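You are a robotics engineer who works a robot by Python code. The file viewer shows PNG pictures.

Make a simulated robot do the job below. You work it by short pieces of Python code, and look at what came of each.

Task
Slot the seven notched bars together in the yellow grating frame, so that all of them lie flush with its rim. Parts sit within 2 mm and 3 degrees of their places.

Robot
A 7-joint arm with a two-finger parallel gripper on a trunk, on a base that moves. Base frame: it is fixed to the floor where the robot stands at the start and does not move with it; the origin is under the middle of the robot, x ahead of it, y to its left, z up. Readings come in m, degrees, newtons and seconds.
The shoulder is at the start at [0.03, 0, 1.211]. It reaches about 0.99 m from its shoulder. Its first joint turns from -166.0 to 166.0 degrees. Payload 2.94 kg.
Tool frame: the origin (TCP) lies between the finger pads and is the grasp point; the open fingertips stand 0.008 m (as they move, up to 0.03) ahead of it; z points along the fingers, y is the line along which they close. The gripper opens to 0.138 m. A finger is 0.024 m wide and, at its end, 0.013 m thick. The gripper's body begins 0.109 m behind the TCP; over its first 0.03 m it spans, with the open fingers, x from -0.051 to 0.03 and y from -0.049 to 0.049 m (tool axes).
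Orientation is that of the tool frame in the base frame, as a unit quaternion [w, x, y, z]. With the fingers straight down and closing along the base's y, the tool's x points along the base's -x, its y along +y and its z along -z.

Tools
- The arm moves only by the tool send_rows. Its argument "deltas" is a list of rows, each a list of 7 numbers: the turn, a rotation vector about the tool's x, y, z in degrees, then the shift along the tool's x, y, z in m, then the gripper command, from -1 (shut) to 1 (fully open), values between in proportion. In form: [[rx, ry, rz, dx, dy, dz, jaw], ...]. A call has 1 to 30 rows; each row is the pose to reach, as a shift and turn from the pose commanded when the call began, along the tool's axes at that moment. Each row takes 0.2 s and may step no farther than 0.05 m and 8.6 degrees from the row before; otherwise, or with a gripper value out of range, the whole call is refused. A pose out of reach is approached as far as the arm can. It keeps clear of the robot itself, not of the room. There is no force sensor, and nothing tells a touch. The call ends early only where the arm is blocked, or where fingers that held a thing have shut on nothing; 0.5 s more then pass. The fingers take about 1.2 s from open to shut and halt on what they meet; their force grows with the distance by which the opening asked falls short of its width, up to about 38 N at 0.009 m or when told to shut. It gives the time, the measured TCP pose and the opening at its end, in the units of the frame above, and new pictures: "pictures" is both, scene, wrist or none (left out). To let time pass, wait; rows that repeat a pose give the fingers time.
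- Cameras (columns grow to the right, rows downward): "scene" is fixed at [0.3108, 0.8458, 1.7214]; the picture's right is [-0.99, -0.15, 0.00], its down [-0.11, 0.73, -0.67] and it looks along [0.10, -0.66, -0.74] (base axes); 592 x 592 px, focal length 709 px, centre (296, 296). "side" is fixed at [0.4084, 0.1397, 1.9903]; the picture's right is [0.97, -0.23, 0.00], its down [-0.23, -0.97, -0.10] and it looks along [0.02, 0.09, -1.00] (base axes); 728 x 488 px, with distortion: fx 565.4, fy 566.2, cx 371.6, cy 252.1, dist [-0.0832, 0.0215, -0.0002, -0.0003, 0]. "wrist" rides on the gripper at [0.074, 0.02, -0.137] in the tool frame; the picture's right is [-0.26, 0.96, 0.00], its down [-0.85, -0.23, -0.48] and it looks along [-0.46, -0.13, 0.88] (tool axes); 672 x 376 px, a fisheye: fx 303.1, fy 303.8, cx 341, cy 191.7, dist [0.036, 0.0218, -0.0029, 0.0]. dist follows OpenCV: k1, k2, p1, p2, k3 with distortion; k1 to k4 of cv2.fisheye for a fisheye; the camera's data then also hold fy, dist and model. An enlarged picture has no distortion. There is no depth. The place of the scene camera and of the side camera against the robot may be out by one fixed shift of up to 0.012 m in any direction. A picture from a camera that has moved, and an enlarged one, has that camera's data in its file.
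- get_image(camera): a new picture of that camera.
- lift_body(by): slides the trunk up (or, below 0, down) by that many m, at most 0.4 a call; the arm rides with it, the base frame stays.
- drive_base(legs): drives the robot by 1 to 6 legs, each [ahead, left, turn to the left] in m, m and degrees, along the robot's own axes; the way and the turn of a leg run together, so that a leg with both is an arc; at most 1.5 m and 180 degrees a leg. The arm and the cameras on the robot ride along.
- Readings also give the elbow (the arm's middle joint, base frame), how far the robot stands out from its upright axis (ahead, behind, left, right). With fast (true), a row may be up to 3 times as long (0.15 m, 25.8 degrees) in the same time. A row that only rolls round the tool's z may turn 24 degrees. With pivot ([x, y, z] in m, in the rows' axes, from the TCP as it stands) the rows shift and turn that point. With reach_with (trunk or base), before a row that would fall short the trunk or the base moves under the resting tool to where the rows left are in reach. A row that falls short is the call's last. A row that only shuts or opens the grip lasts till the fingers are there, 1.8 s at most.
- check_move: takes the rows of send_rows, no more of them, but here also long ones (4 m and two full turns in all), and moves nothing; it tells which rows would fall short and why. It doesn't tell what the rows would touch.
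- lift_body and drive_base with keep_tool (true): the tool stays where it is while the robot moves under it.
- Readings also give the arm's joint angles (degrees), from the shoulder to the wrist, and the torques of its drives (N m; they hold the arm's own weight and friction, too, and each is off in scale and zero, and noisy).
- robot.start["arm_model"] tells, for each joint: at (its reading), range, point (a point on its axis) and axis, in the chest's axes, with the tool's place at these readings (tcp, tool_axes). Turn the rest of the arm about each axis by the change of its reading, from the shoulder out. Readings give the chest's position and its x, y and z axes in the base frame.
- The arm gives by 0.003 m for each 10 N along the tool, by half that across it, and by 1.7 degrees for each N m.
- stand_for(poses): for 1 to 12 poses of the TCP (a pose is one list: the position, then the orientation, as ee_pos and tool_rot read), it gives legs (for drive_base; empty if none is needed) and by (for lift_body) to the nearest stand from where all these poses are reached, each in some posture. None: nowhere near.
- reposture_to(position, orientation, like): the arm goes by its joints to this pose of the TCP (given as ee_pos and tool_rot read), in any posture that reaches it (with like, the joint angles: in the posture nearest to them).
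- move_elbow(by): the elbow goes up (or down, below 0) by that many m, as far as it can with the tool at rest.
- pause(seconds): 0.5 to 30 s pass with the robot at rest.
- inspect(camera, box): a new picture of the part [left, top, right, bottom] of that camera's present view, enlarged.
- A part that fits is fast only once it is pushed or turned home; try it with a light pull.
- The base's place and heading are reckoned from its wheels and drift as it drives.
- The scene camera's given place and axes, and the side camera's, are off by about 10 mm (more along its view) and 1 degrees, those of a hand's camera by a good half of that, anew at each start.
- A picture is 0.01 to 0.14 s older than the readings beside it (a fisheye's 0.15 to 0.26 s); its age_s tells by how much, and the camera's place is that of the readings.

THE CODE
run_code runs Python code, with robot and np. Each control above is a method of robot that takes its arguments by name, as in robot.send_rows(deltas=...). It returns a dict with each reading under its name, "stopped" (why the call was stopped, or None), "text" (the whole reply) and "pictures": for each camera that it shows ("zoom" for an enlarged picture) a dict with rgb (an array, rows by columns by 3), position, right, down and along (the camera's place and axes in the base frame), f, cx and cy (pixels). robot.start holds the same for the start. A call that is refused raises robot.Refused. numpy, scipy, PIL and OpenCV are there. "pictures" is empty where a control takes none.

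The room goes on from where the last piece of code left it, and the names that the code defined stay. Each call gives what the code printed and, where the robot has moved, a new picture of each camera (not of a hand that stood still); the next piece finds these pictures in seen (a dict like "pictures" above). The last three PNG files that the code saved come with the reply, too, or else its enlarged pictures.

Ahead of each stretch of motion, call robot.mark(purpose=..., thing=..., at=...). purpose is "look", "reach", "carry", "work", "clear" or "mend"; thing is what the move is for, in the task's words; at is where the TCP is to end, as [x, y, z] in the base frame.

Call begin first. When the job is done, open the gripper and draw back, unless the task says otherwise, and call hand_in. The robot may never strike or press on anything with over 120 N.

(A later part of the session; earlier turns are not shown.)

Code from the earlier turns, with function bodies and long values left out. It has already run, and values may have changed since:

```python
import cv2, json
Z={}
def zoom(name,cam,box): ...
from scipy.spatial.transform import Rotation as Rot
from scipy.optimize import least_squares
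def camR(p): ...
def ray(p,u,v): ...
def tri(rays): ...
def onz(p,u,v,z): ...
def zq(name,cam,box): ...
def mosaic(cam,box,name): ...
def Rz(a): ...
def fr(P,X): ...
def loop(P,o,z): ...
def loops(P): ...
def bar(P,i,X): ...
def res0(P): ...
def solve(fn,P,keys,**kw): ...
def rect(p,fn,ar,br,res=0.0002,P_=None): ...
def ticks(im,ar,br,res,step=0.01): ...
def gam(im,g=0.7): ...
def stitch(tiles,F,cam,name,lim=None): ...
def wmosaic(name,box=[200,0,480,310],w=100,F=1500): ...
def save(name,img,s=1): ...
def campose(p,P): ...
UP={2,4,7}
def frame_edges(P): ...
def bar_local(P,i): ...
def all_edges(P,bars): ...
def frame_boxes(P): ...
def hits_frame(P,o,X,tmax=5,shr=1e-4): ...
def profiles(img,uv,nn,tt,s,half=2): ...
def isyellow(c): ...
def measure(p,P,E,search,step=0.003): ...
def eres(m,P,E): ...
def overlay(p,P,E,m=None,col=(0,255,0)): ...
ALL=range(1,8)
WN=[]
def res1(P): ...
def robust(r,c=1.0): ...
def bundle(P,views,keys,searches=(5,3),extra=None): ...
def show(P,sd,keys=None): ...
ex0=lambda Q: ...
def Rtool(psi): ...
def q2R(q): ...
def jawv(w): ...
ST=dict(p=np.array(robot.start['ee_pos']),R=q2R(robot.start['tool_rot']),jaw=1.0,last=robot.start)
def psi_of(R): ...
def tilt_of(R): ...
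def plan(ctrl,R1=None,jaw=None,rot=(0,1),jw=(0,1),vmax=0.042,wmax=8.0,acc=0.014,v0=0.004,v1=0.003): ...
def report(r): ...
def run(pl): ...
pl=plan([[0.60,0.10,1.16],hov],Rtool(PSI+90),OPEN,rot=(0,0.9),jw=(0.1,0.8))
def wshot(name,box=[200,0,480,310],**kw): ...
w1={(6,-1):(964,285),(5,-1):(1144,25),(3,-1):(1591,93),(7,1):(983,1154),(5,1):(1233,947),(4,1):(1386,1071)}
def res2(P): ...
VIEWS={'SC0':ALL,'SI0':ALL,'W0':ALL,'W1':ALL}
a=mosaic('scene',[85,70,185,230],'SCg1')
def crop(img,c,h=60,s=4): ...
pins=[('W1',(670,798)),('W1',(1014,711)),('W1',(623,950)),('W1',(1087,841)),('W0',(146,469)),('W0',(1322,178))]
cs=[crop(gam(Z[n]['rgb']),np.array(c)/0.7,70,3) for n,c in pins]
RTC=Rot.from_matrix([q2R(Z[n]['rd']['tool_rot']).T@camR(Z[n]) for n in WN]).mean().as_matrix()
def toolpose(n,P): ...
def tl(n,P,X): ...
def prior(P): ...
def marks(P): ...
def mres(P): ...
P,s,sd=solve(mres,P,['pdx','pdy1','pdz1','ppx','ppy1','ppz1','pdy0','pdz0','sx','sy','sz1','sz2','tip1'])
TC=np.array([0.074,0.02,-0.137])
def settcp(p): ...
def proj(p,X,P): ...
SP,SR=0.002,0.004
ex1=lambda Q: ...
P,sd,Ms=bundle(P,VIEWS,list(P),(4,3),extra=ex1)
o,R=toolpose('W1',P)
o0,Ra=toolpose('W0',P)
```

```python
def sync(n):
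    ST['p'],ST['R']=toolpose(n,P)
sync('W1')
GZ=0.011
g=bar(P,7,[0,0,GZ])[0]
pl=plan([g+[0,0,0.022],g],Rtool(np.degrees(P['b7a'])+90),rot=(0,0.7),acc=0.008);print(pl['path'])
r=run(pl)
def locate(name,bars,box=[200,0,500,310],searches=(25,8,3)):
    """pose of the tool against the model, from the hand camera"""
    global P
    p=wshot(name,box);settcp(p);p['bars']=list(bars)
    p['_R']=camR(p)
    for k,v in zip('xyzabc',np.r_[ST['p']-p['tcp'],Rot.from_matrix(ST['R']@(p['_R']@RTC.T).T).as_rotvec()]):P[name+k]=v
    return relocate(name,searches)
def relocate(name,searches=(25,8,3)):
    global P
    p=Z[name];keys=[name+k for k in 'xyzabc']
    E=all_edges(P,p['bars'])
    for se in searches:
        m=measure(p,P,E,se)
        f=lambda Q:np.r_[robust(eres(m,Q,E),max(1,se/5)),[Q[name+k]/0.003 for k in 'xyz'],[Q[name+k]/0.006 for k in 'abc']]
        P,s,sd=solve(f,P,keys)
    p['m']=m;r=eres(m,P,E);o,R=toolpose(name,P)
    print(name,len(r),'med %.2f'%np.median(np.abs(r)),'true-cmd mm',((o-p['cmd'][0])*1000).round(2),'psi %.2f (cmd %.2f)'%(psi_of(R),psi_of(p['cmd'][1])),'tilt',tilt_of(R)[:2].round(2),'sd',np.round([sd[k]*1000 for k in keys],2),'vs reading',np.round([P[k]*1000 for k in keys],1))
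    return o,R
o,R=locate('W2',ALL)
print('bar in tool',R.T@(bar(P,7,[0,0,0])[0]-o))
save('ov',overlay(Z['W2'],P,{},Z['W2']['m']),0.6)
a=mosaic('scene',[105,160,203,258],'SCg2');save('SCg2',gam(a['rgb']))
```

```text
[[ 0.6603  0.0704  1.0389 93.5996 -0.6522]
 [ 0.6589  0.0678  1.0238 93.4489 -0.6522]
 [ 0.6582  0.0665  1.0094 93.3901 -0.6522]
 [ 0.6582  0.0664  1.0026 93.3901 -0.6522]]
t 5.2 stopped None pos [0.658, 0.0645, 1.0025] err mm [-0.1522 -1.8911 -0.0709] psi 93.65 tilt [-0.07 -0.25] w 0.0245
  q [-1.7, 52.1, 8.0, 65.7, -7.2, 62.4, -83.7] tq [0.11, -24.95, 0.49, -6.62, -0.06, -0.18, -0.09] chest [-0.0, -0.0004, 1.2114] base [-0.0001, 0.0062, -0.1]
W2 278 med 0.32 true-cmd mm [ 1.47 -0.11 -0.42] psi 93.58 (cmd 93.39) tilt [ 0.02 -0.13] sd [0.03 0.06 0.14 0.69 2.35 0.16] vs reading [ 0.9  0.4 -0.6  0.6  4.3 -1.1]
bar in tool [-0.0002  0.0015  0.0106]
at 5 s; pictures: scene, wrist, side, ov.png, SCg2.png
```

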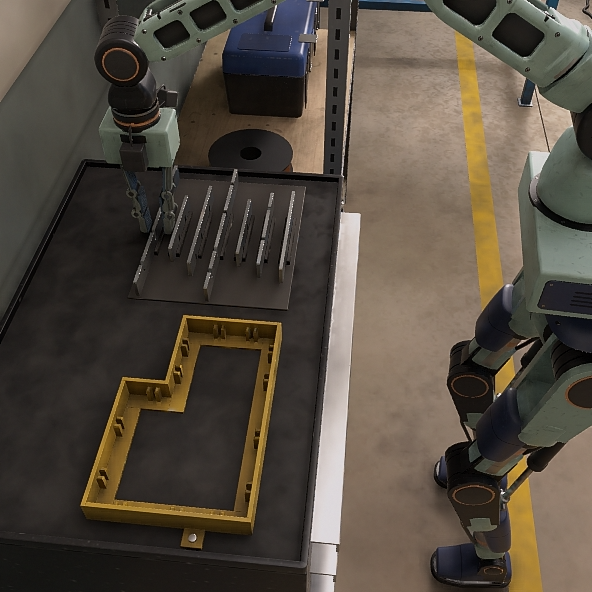

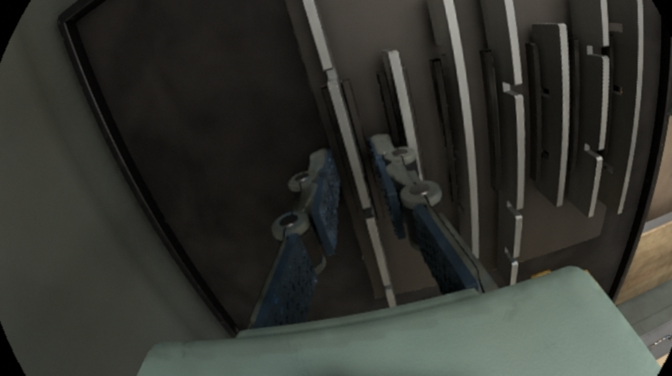

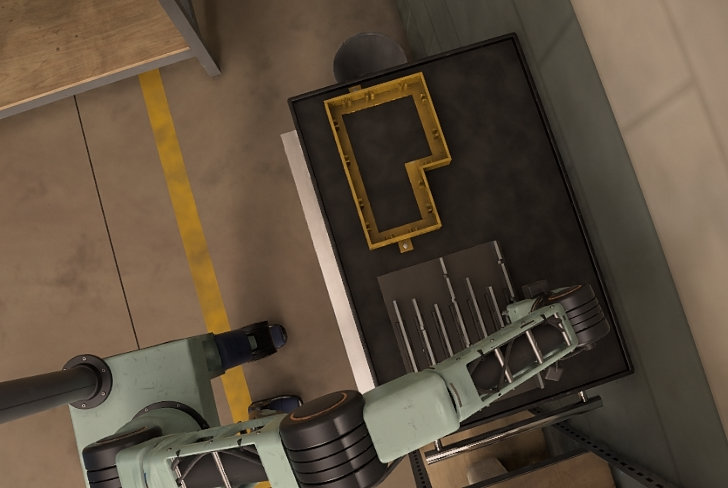

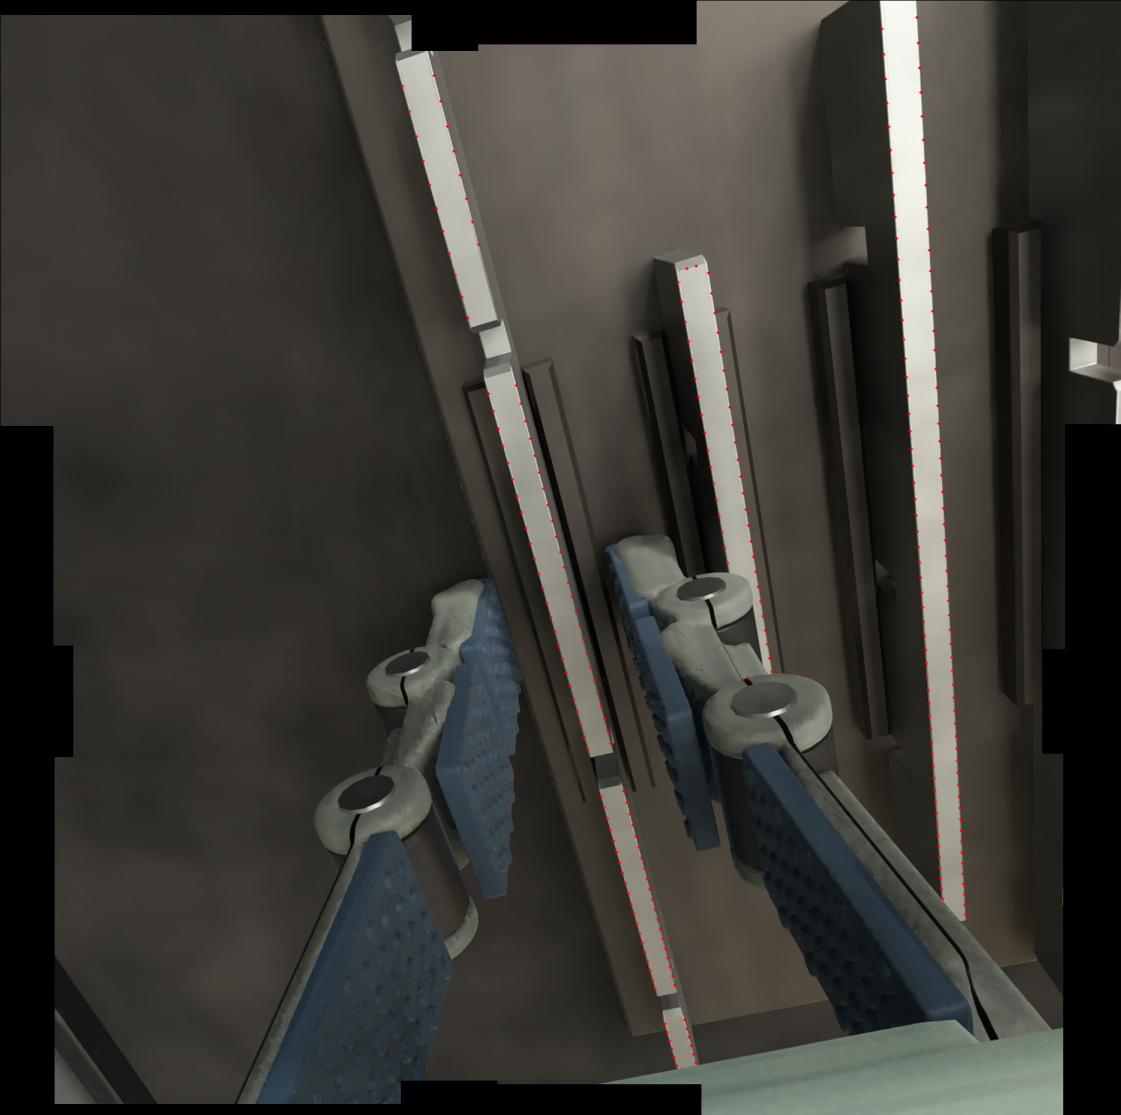

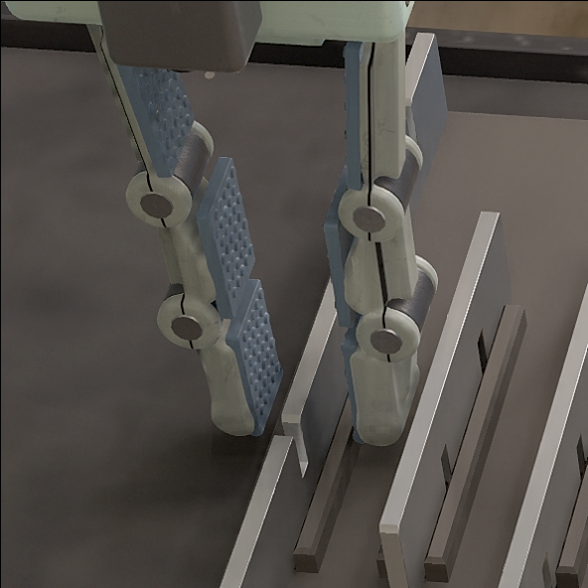

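```python
def step(p=None,R=None,jaw=None,n=1,then=None):
    p0,Ra=ST['p'],ST['R'];p=p0 if p is None else np.array(p);R=Ra if R is None else R;jaw=ST['jaw'] if jaw is None else jaw
    d=np.r_[np.degrees(Rot.from_matrix(Ra.T@R).as_rotvec()),Ra.T@(p-p0)]
    rows=[[float(x) for x in d*(k+1)/n]+[float(jaw)] for k in range(n)]
    if then is not None: rows.append(rows[-1][:6]+[float(then)]);jaw=then
    return dict(rows=rows,p=p,R=R,jaw=jaw)
sync('W2')
r=run(step(np.r_[g[:2],ST['p'][2]],Rtool(np.degrees(P['b7a'])+90),jaw=jawv(0.016),then=-1))
o,R=locate('W3',range(1,7))
print('bar in tool',R.T@(bar(P,7,[0,0,0])[0]-o))
save('ov',overlay(Z['W3'],P,all_edges(P,[7]),Z['W3']['m']),0.6)
a=mosaic('scene',[105,160,203,300],'SCg3');save('SCg3',gam(overlay(a,P,all_edges(P,[7]))))
```

```text
t 6.0 stopped None pos [0.6548, 0.0663, 1.0034] err mm [-3.3522 -0.0911  1.2534] psi 93.32 tilt [ 0.   -0.16] w 0.0048
  q [-1.8, 51.7, 8.0, 66.4, -7.1, 62.1, -83.2] tq [0.49, -23.68, 0.55, -6.95, -0.08, 0.0, -0.07] chest [-0.0, -0.0004, 1.2114] base [-0.0001, 0.0062, -0.1]
W3 199 med 0.42 true-cmd mm [-0.83  0.84  0.74] psi 93.19 (cmd 93.39) tilt [-0.09 -0.38] sd [0.02 0.07 0.28 1.2  2.78 0.43] vs reading [-0.9  1.4 -0.6 -1.2 -0.3  0.1]
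bar in tool [ 0.0009 -0.0007  0.0113]
at 6 s; pictures: scene, wrist, side, ov.png, SCg3.png
```

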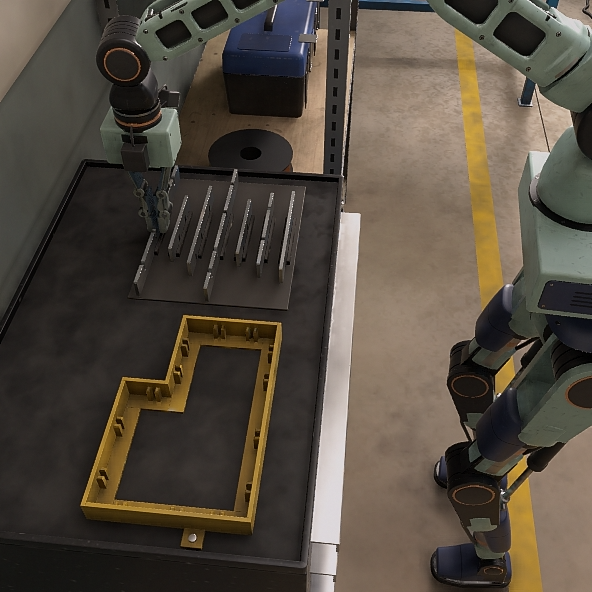

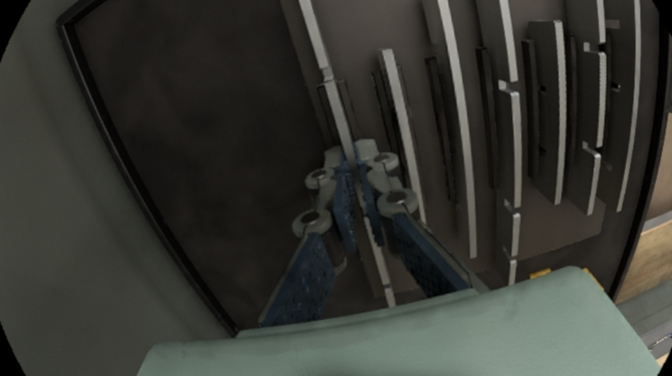

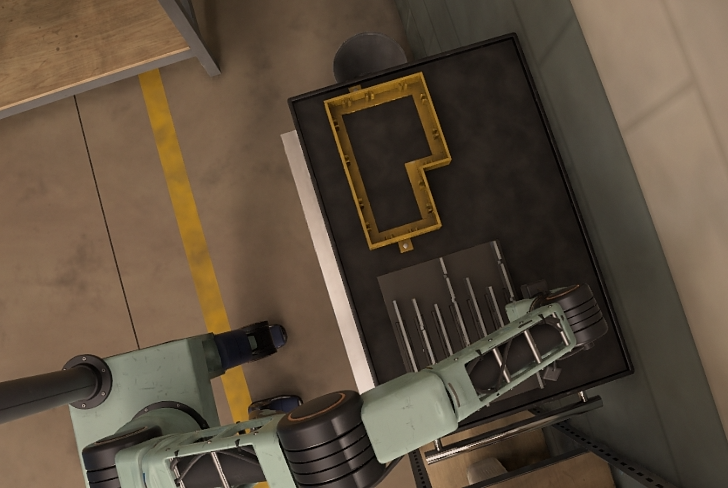

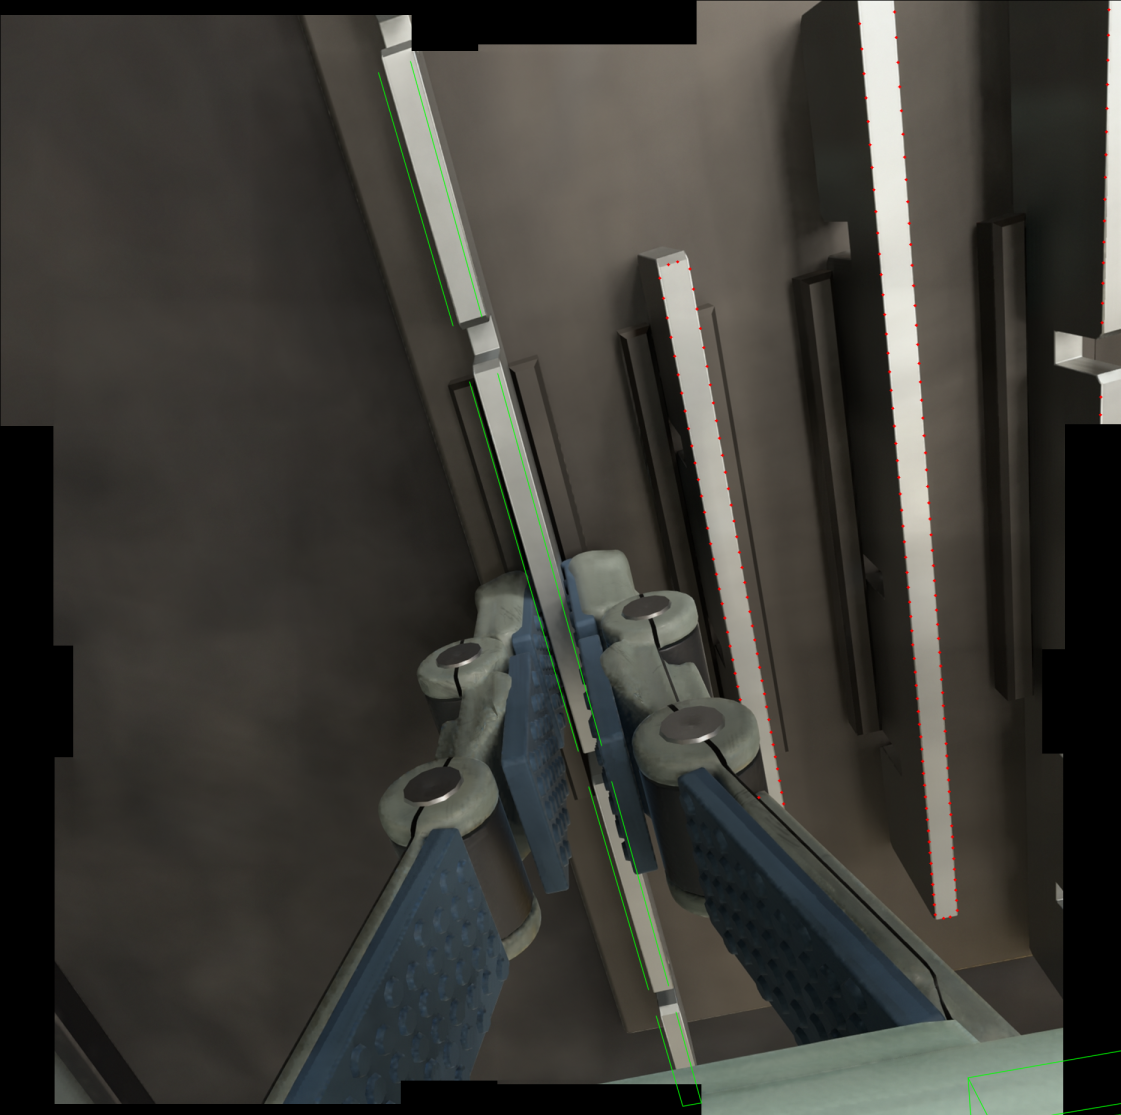

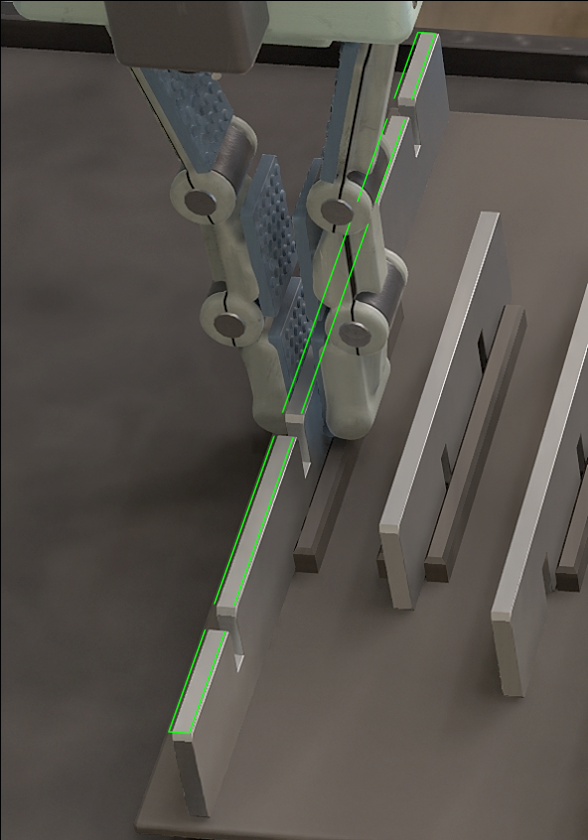

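```python
US=[0.0350,0.0798,0.1445];VS=[0.0352,0.0801,0.1651,0.2351]
def slotviews(z):
    rows=[]
    for n in('SI0','SC0'):
        ims=[]
        for c in [(US[0],0.004),(US[1],0.004),(US[2],P['S']+0.004),(US[0],P['L']-.004),(US[1],P['L']-.004),(US[2],P['L']-.004)]:
            im=rect(Z[n],lambda a,b:fr(P,np.c_[a+c[0],b+c[1],a*0+z]),(-0.012,0.012),(-0.012,0.012),0.0001)
            cv2.line(im,(120,0),(120,240),(0,255,0),1);cv2.line(im,(0,120),(240,120),(0,255,0),1);ims.append(im[:240,:240])
        rows.append(np.hstack(ims));ims=[]
        for c in [(P['W2']-.004,VS[0]),(P['W2']-.004,VS[1]),(P['W1']-.004,VS[2]),(P['W1']-.004,VS[3]),(.004,VS[0]),(.004,VS[3])]:
            im=rect(Z[n],lambda a,b:fr(P,np.c_[a+c[0],b+c[1],a*0+z]),(-0.012,0.012),(-0.012,0.012),0.0001)
            cv2.line(im,(120,0),(120,240),(0,255,0),1);cv2.line(im,(0,120),(240,120),(0,255,0),1);ims.append(im[:240,:240])
        rows.append(np.hstack(ims))
    return np.vstack([rows[0],rows[2],rows[1],rows[3]])
save('slots',slotviews(-0.008))
im=rect(Z['SC0'],lambda a,b:fr(P,np.c_[a,a*0+0.008,b]),(0.02,0.095),(-0.035,0.003),0.00005)
save('ribs',ticks(gam(im),(0.02,0.095),(-0.035,0.003),0.00005,0.002))
```

```text
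at 6 s; pictures: slots.png, ribs.png
```

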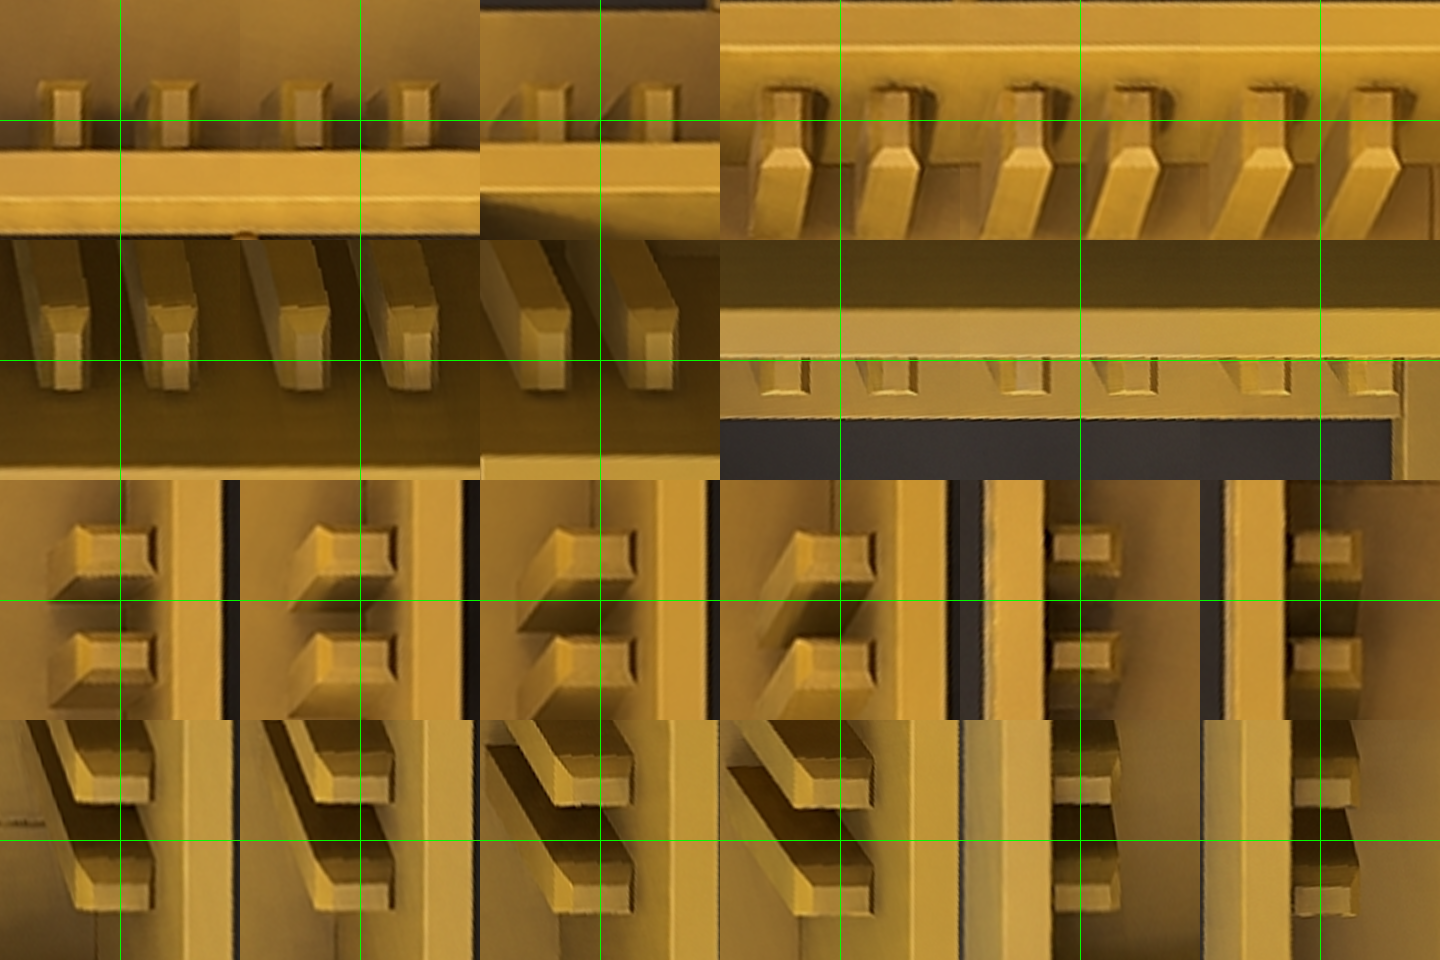

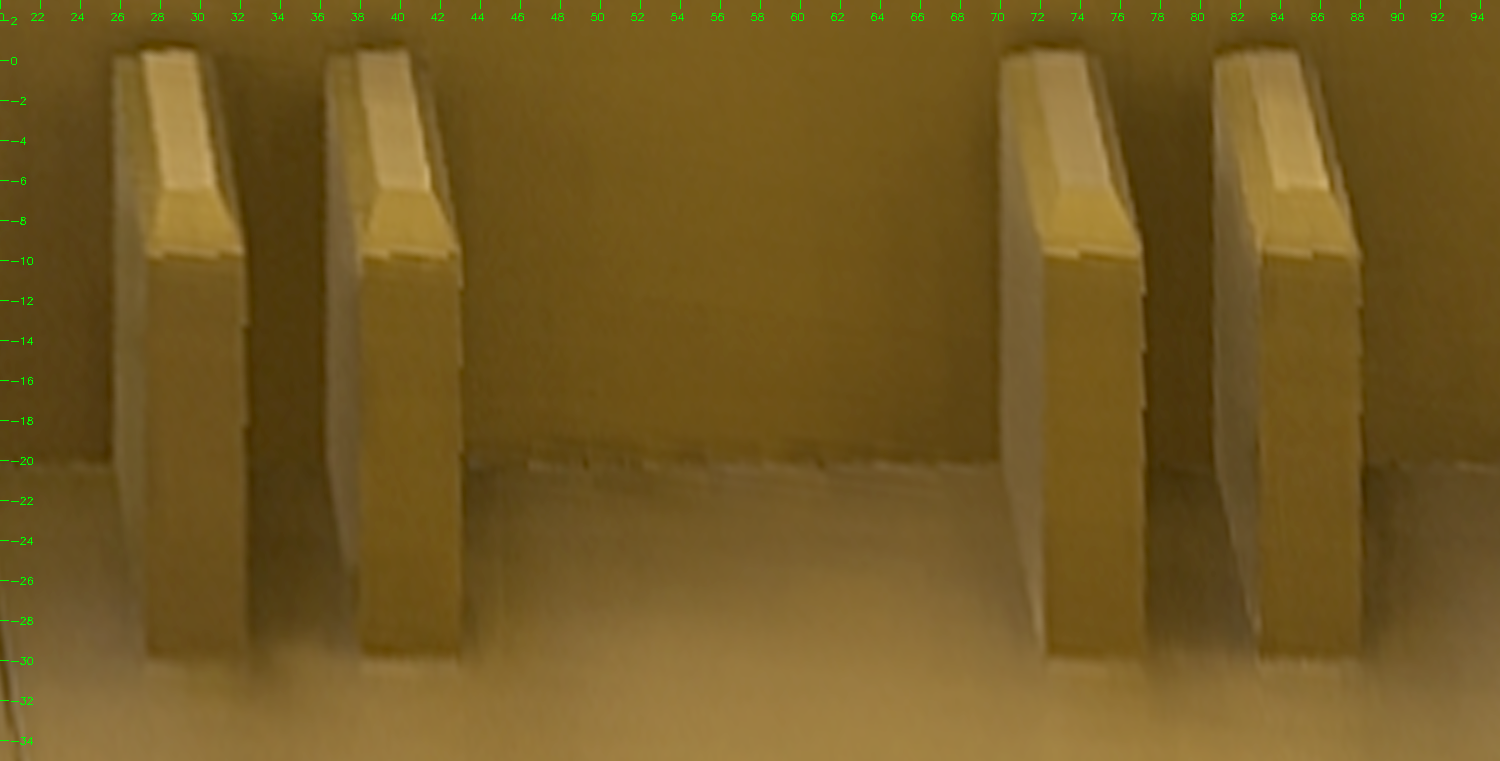

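```python
US=[0.0351,0.0800,0.14485];VS=[0.0351,0.0800,0.16475,0.2347]
NOT={1:[-55,-10,55],2:[-42.5,27.5],3:[-17.5,27.5],4:[-97.5,-27.5,57.5,102.5],5:[-55,10,55],6:[-27.5,17.5],7:[-102.5,-57.5,27.5,97.5]}
def bar_local(P,i):
    l=P[f'b{i}l']/2;t=P['bt']/2;E={}
    cuts=[-l]+([x*0.000999+s for x in NOT[i] for s in(-0.0041,0.0041)] if i in UP else [])+[l]
    for j in range(0,len(cuts),2):
        E[f'b{i}s{j}']=([-t,cuts[j+1],0],[-t,cuts[j],0]);E[f'b{i}r{j}']=([t,cuts[j],0],[t,cuts[j+1],0])
        E[f'b{i}e{j}']=([-t,cuts[j],0],[t,cuts[j],0]);E[f'b{i}e{j+1}']=([t,cuts[j+1],0],[-t,cuts[j+1],0])
    return E
def bar_outline(P,i):
    l=P[f'b{i}l']/2;c=0.0012;h=0.03;w=0.0029;top=[(-l-c,-c),(-l,0)];bot=[(-l-c,-h+c),(-l,-h)]
    for x in NOT[i]:
        x*=0.000999
        if i in UP: top+=[(x-w-c,0),(x-w,-c),(x-w,-h/2),(x+w,-h/2),(x+w,-c),(x+w+c,0)]
        else: bot+=[(x-w-c,-h),(x-w,-h+c),(x-w,-h/2),(x+w,-h/2),(x+w,-h+c),(x+w+c,-h)]
    pts=top+[(l,0),(l+c,-c),(l+c,-h+c),(l,-h)]+bot[::-1];E={}
    for s in(-1,1):
        for j in range(len(pts)): E[f'o{i}{s}{j}']=([s*P['bt']/2,*pts[j-1]],[s*P['bt']/2,*pts[j]])
    return E
def place_edges(e,o,R):
    k=list(e);return dict(zip(k,(np.array([e[q] for q in k]).reshape(-1,3)@R.T+o).reshape(-1,2,3)))
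def inhand(name,i):
    o,R=toolpose(name,P);ho=R.T@(bar(P,i,[0,0,0])[0]-o);hR=R.T@Rz(P[f'b{i}a'])
    ax=hR[:,1].copy();ax[1]=0;ax/=np.linalg.norm(ax);x=np.array([0,np.sign(hR[1,0]),0]);hR=np.array([x,ax,np.cross(x,ax)]).T;ho[1]=0
    e=bar_local(P,i)
    pose=lambda v:(ho+[v[2],v[0],0],Rz(v[1])@hR)
    Ew=lambda v:place_edges(e,o+R@pose(v)[0],R@pose(v)[1])
    v=np.zeros(3)
    for se in(6,3):
        m=measure(Z[name],P,Ew(v),se,0.002)
        v=least_squares(lambda v:np.r_[robust(eres(m,P,Ew(v))),v[2]/0.0002],v,x_scale=1e-3).x
    rr=eres(m,P,Ew(v));print('in hand',len(rr),'med %.2f'%np.median(np.abs(rr)),'corr',(v*1000).round(2),'pos',(pose(v)[0]*1000).round(2),'axis',pose(v)[1][:,1],[(m['keys'][k],round(x,1)) for k,x in zip(m['i'],rr) if 'e' in m['keys'][k]])
    return dict(i=i,o=pose(v)[0],R=pose(v)[1],ref=name)
relocate('W3',(3,))
H=inhand('W3',7)
o,R=toolpose('W3',P)
save('ov',overlay(Z['W3'],P,place_edges(bar_outline(P,7),o+R@H['o'],R@H['R']))[0:1850,500:1300])
```

```text
W3 198 med 0.43 true-cmd mm [-0.83  0.85  0.74] psi 93.19 (cmd 93.39) tilt [-0.09 -0.37] sd [0.02 0.07 0.28 1.2  2.79 0.43] vs reading [-0.9  1.4 -0.6 -1.3 -0.2  0.1]
in hand 171 med 0.17 corr [ 0.28 -3.47  0.06] pos [ 0.93  0.28 11.32] axis [-1.      0.0035 -0.002 ] [('b7e2', np.float64(-2.0)), ('b7e2', np.float64(-2.1)), ('b7e3', np.float64(0.0)), ('b7e3', np.float64(0.1)), ('b7e4', np.float64(-0.1)), ('b7e4', np.float64(-0.1)), ('b7e5', np.float64(-1.3)), ('b7e6', np.float64(0.8)), ('b7e7', np.float64(-1.3)), ('b7e7', np.float64(-1.2))]
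at 6 s; pictures: ov.png
```

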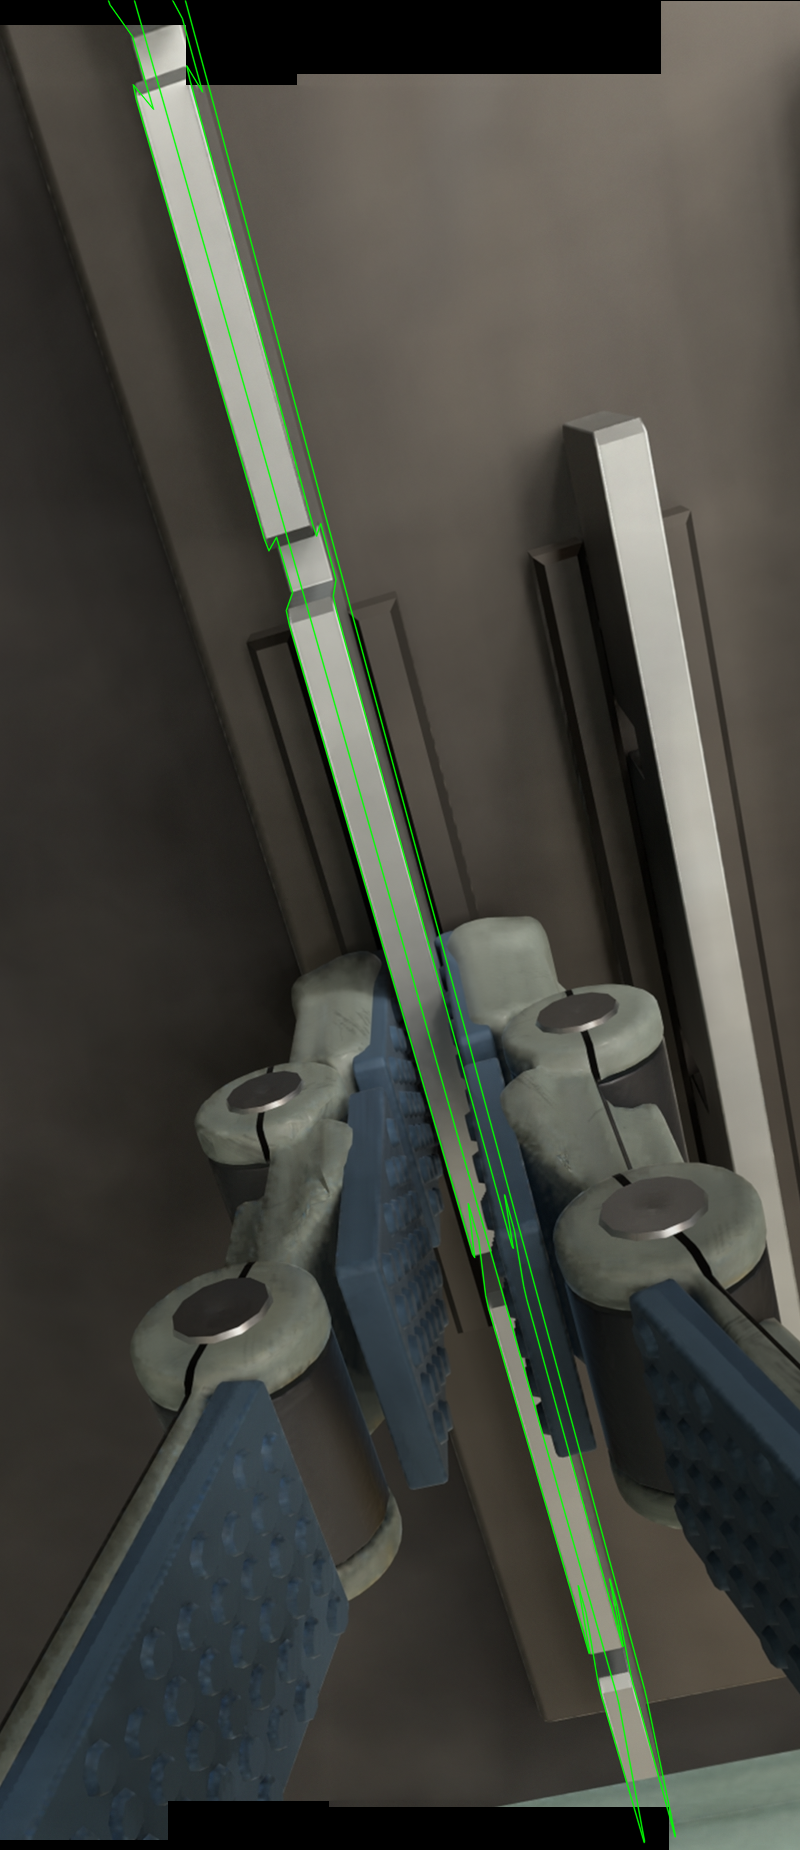

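```python
GOAL={7:(US[1],P['L']/2,0),4:(US[0],P['L']/2,180),2:(US[2],(P['L']+P['S'])/2,180)}
def target(H,dz):
    u,v,a=GOAL[H['i']];pb=fr(P,[u,v,dz])[0];Rb=Rz(P['fa']+np.radians(a))
    Rt=Rb@H['R'].T;return pb-Rt@H['o'],Rt
sync('W3')
tp,tR=target(H,0.035)
robot.mark(purpose='carry',thing='first long notched bar',at=[float(x) for x in target(H,0)[0]])
up=np.array([0,0,1.])
pl=plan([ST['p']+0.02*up,ST['p']+0.075*up,tp+0.04*up,tp],tR,rot=(0.2,0.8),acc=0.010);print(pl['path'])
r=run(pl)
def status(name,H):
    o,R=toolpose(name,P);ob=o+R@H['o'];Rb=R@H['R'];u,v,a=GOAL[H['i']];l=P[f"b{H['i']}l"]/2
    for s in(-1,1):
        X=np.array([0,s*l,-0.03]);q=Rz(P['fa']).T@(ob+Rb@X-fr(P,[0,0,0])[0]);g=Rz(np.radians(a))@X+[u,v,0]
        print('  end at',(g[:2]*1000).round(),'off (u,v,z) mm',((q-g)*1000).round(2))
    return ob,Rb
o,R=locate('W4',[],box=[130,0,560,320])
ob,Rb=status('W4',H)
Eb=place_edges(bar_outline(P,7),ob,Rb)
save('ov',overlay(Z['W4'],P,Eb,Z['W4']['m']),0.6)
a=mosaic('scene',[130,280,290,540],'SC4');save('SC4',overlay(a,P,Eb))
```

```text
[[ 0.6573  0.0672  1.0115 93.194  -1.    ]
 [ 0.6573  0.0672  1.0297 93.194  -1.    ]
 [ 0.6562  0.0697  1.0567 93.194  -1.    ]
 [ 0.6418  0.1008  1.0697 93.194  -1.    ]
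 [ 0.6247  0.1376  1.0747 93.1936 -1.    ]
 [ 0.6075  0.1748  1.0769 93.1931 -1.    ]
 [ 0.5902  0.2119  1.0778 93.1926 -1.    ]
 [ 0.573   0.2491  1.0777 93.192  -1.    ]
 [ 0.5558  0.2862  1.0763 93.1915 -1.    ]
 [ 0.5386  0.3233  1.0729 93.1912 -1.    ]
 [ 0.5236  0.3556  1.0665 93.1912 -1.    ]
 [ 0.5131  0.3782  1.0571 93.1912 -1.    ]
 [ 0.508   0.3893  1.0453 93.1912 -1.    ]
 [ 0.5073  0.3908  1.0379 93.1912 -1.    ]]
t 9.4 stopped None pos [0.5055, 0.3912, 1.0383] err mm [-1.7703  0.3772  0.4412] psi 93.08 tilt [0.24 0.09] w 0.0048
  q [-33.8, 46.9, 9.5, 69.3, -7.5, 64.3, -49.4] tq [0.5, -26.1, 0.84, -7.69, -0.01, 0.0, -0.11] chest [0.0003, -0.0003, 1.2112] base [-0.0001, 0.0062, -0.1]
W4 301 med 0.19 true-cmd mm [-0.47 -0.49  0.23] psi 93.05 (cmd 93.19) tilt [ 0.13 -0.  ] sd [0.06 0.04 0.03 0.32 0.73 0.17] vs reading [ 0.6  0.9 -1.9 -2.5 -1.7  0.4]
  end at [80.  2.] off (u,v,z) mm [-0.84 -0.29 34.65]
  end at [ 80. 273.] off (u,v,z) mm [-0.16 -0.29 35.8 ]
at 9 s; pictures: scene, wrist, side, ov.png, SC4.png
```

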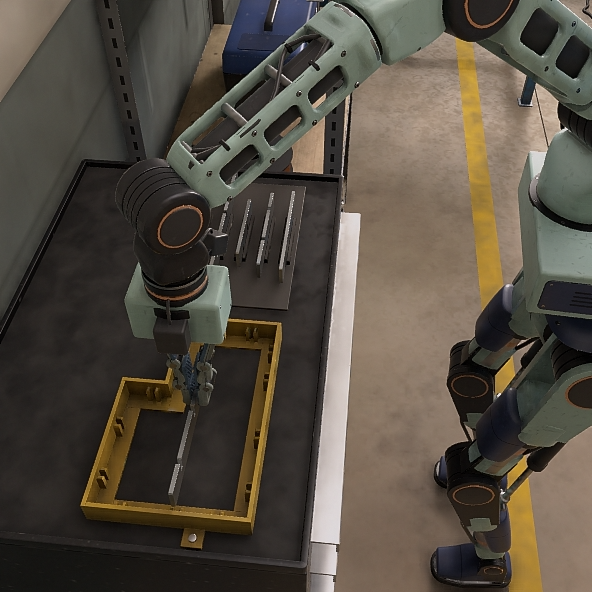

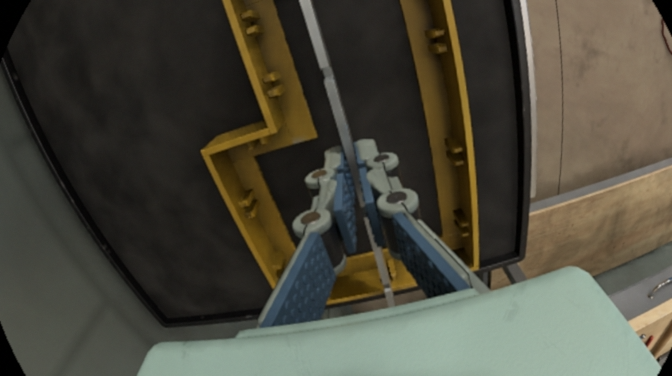

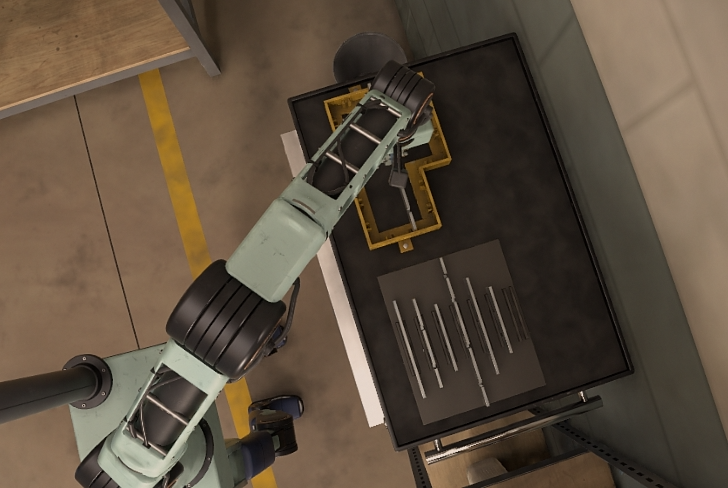

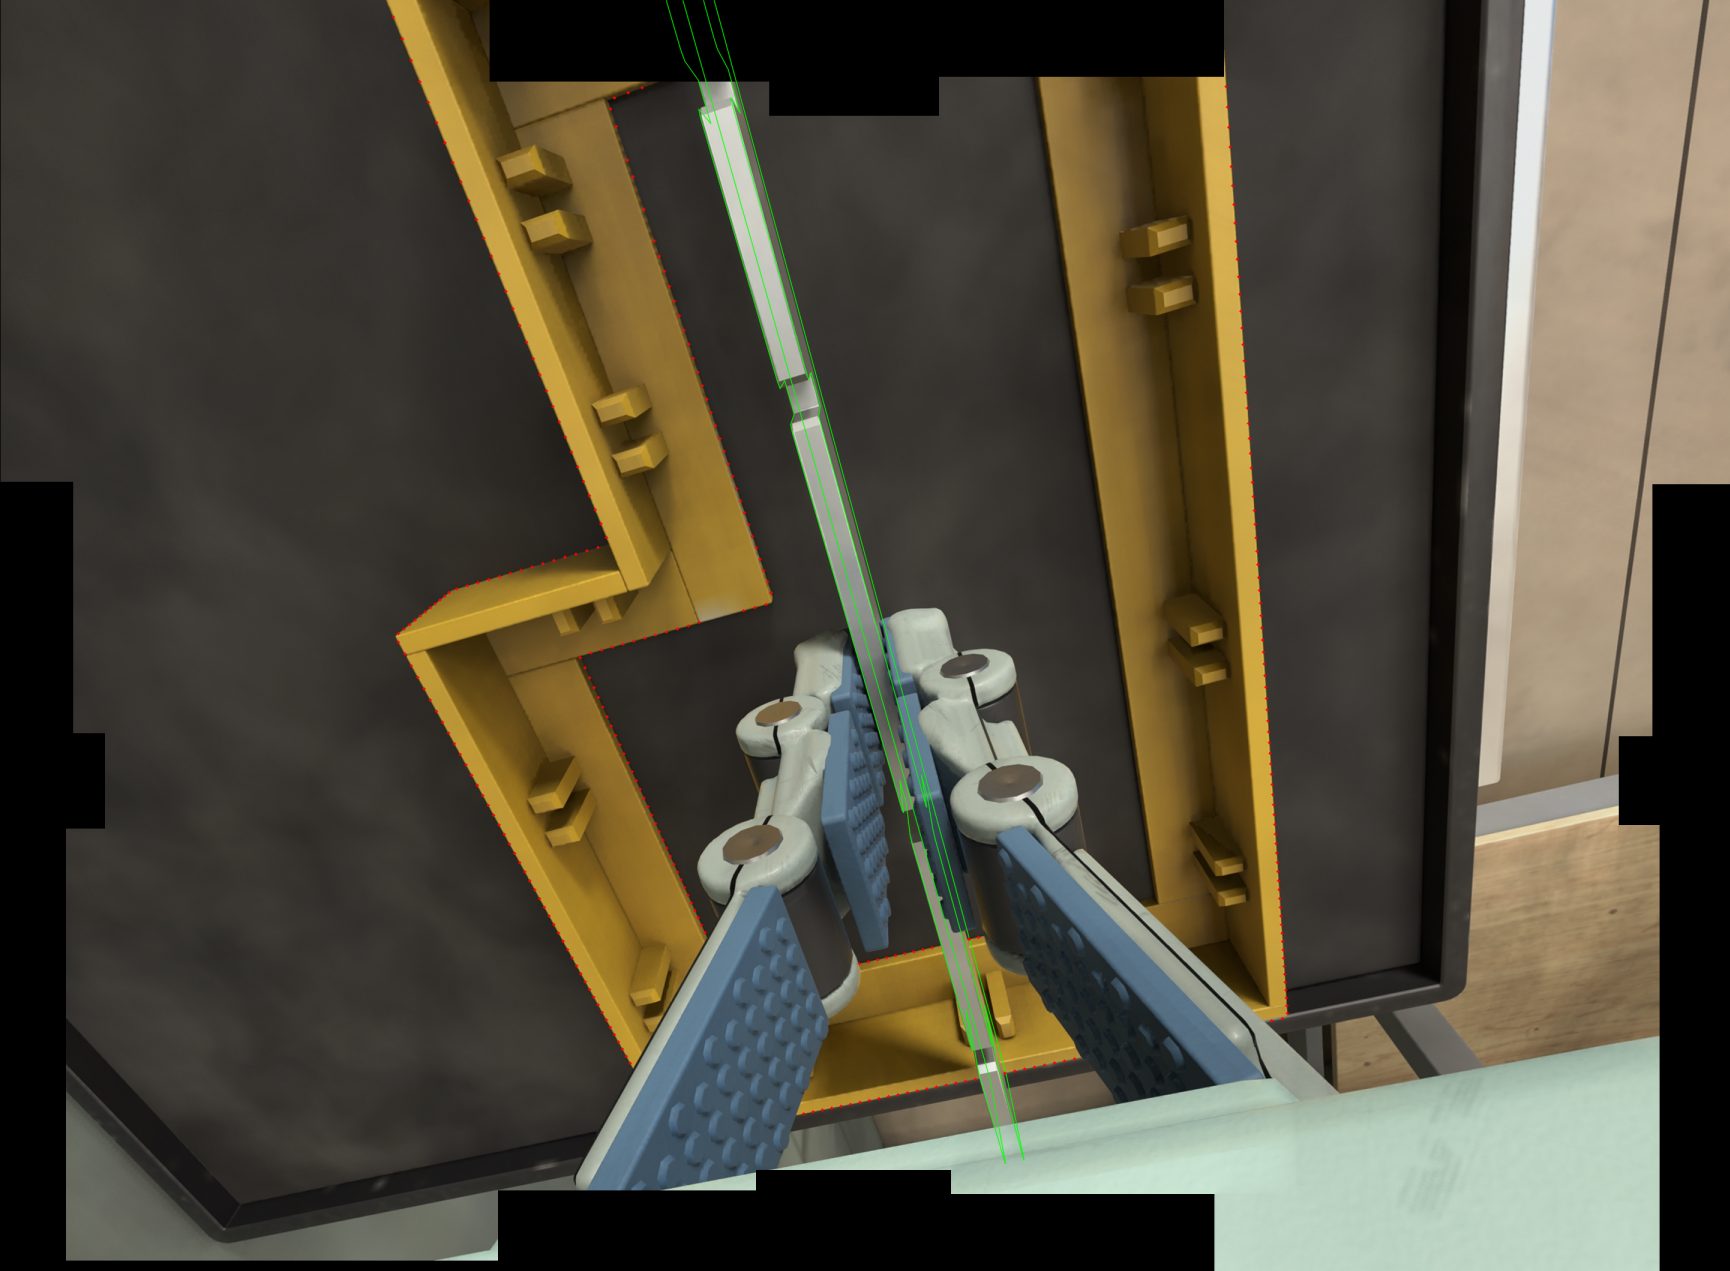

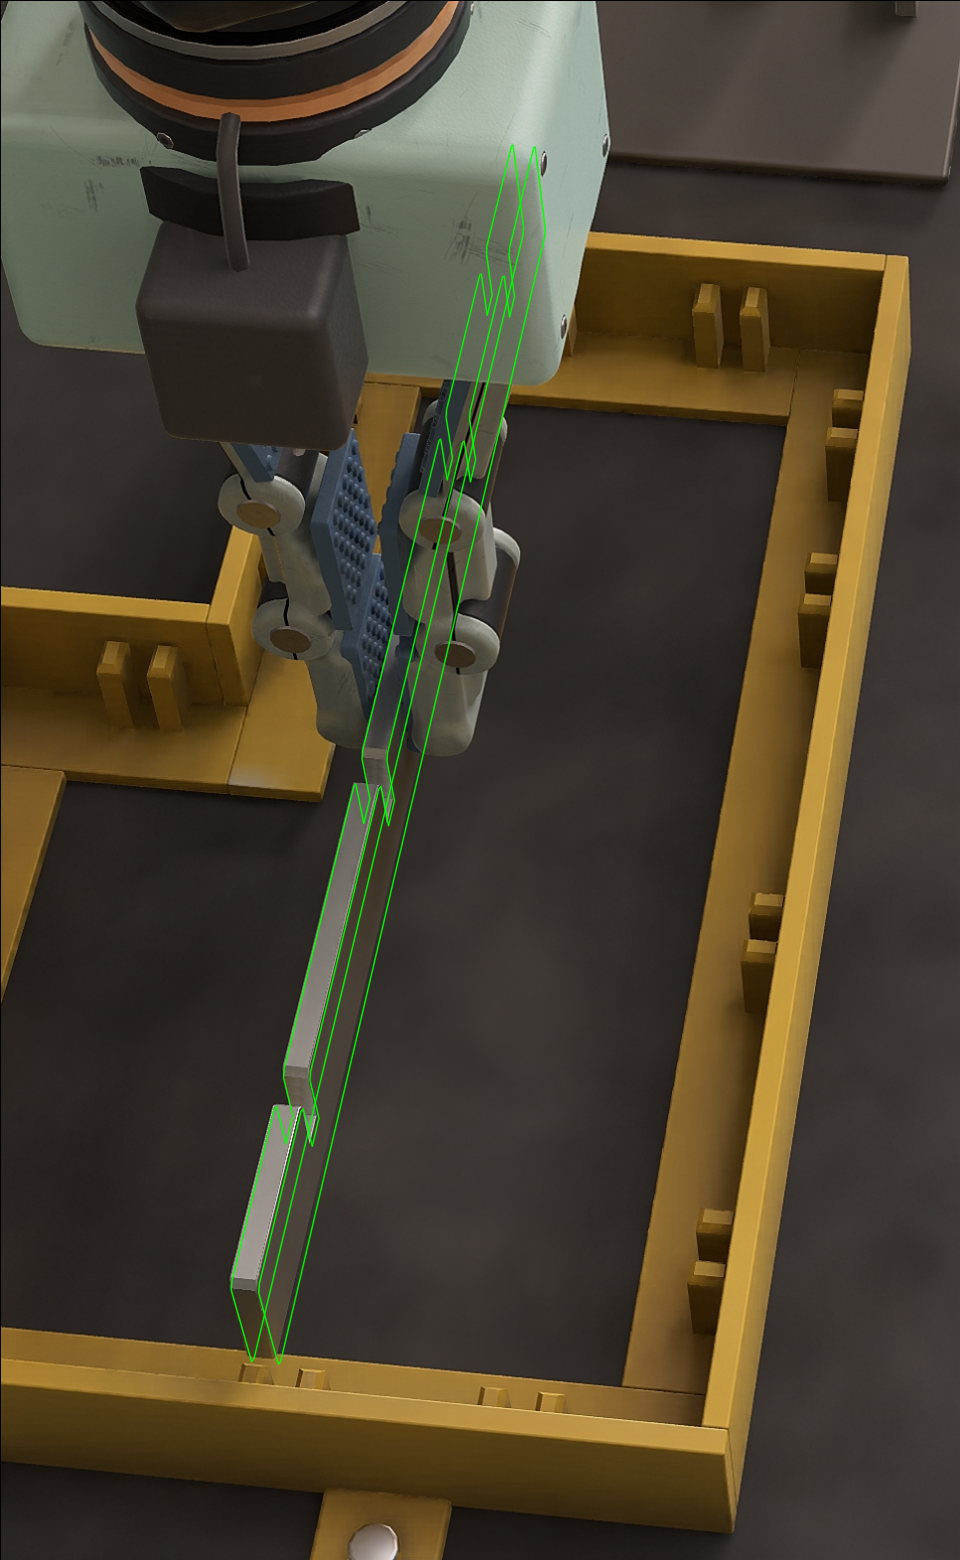

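```python
sync('W4')
tp,tR=target(H,0.0245)
pl=plan([tp+0.005*up,tp],tR,rot=(0,0.6),vmax=0.005,acc=0.004,v0=0.003,v1=0.002);print(pl['path'])
r=run(pl)
o,R=locate('W5',[],box=[130,0,560,320])
ob,Rb=status('W5',H)
def slip(name,H):
    o,R=toolpose(name,P);E=place_edges(bar_local(P,H['i']),o+R@H['o'],R@H['R']);m=measure(Z[name],P,E,6,0.002);rr=eres(m,P,E)
    print('  in-hand check px',{k:round(float(np.median(rr[m['i']==j])),1) for j,k in enumerate(m['keys'])})
slip('W4',H);slip('W5',H)
```

```text
[[ 0.5071  0.3906  1.0345 93.1293 -1.    ]
 [ 0.5072  0.3908  1.0304 93.1912 -1.    ]
 [ 0.5073  0.3908  1.0274 93.1912 -1.    ]]
t 10.3 stopped None pos [0.5059, 0.3903, 1.0279] err mm [-1.3703 -0.5228  0.5412] psi 93.08 tilt [-0.25  0.07] w 0.0048
  q [-34.2, 47.9, 9.3, 69.1, -7.9, 63.7, -49.1] tq [0.07, -25.73, 0.77, -7.91, -0.05, -0.06, -0.08] chest [0.0004, -0.0002, 1.2112] base [-0.0001, 0.0062, -0.1]
W5 305 med 0.15 true-cmd mm [-0.22  0.02  2.46] psi 93.05 (cmd 93.19) tilt [-0.35 -0.02] sd [0.05 0.03 0.02 0.28 0.63 0.15] vs reading [ 0.6  0.2  0.4  0.1 -1.3  0.8]
  end at [80.  2.] off (u,v,z) mm [-0.55 -0.13 27.51]
  end at [ 80. 273.] off (u,v,z) mm [ 0.1  -0.13 26.41]
  in-hand check px {'b7e2': -2.1, 'b7e3': -0.4, 'b7e5': -1.1, 'b7e6': 0.5, 'b7e7': -1.1, 'b7r2': 1.5, 'b7r4': -0.2, 'b7r6': -1.1, 'b7r8': -1.4, 'b7s2': -1.2, 'b7s4': -0.4, 'b7s6': 1.7, 'b7s8': 1.4}
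  in-hand check px {'b7e2': -2.1, 'b7e3': -0.4, 'b7e5': -1.1, 'b7e6': 0.5, 'b7e7': -1.1, 'b7r2': 1.6, 'b7r4': -0.3, 'b7r6': -1.1, 'b7r8': -1.8, 'b7s2': -1.2, 'b7s4': -0.3, 'b7s6': 1.4, 'b7s8': 1.3}
at 10 s; pictures: scene, wrist, side, 184_zoom.png, 185_zoom.png, 186_zoom.png
```

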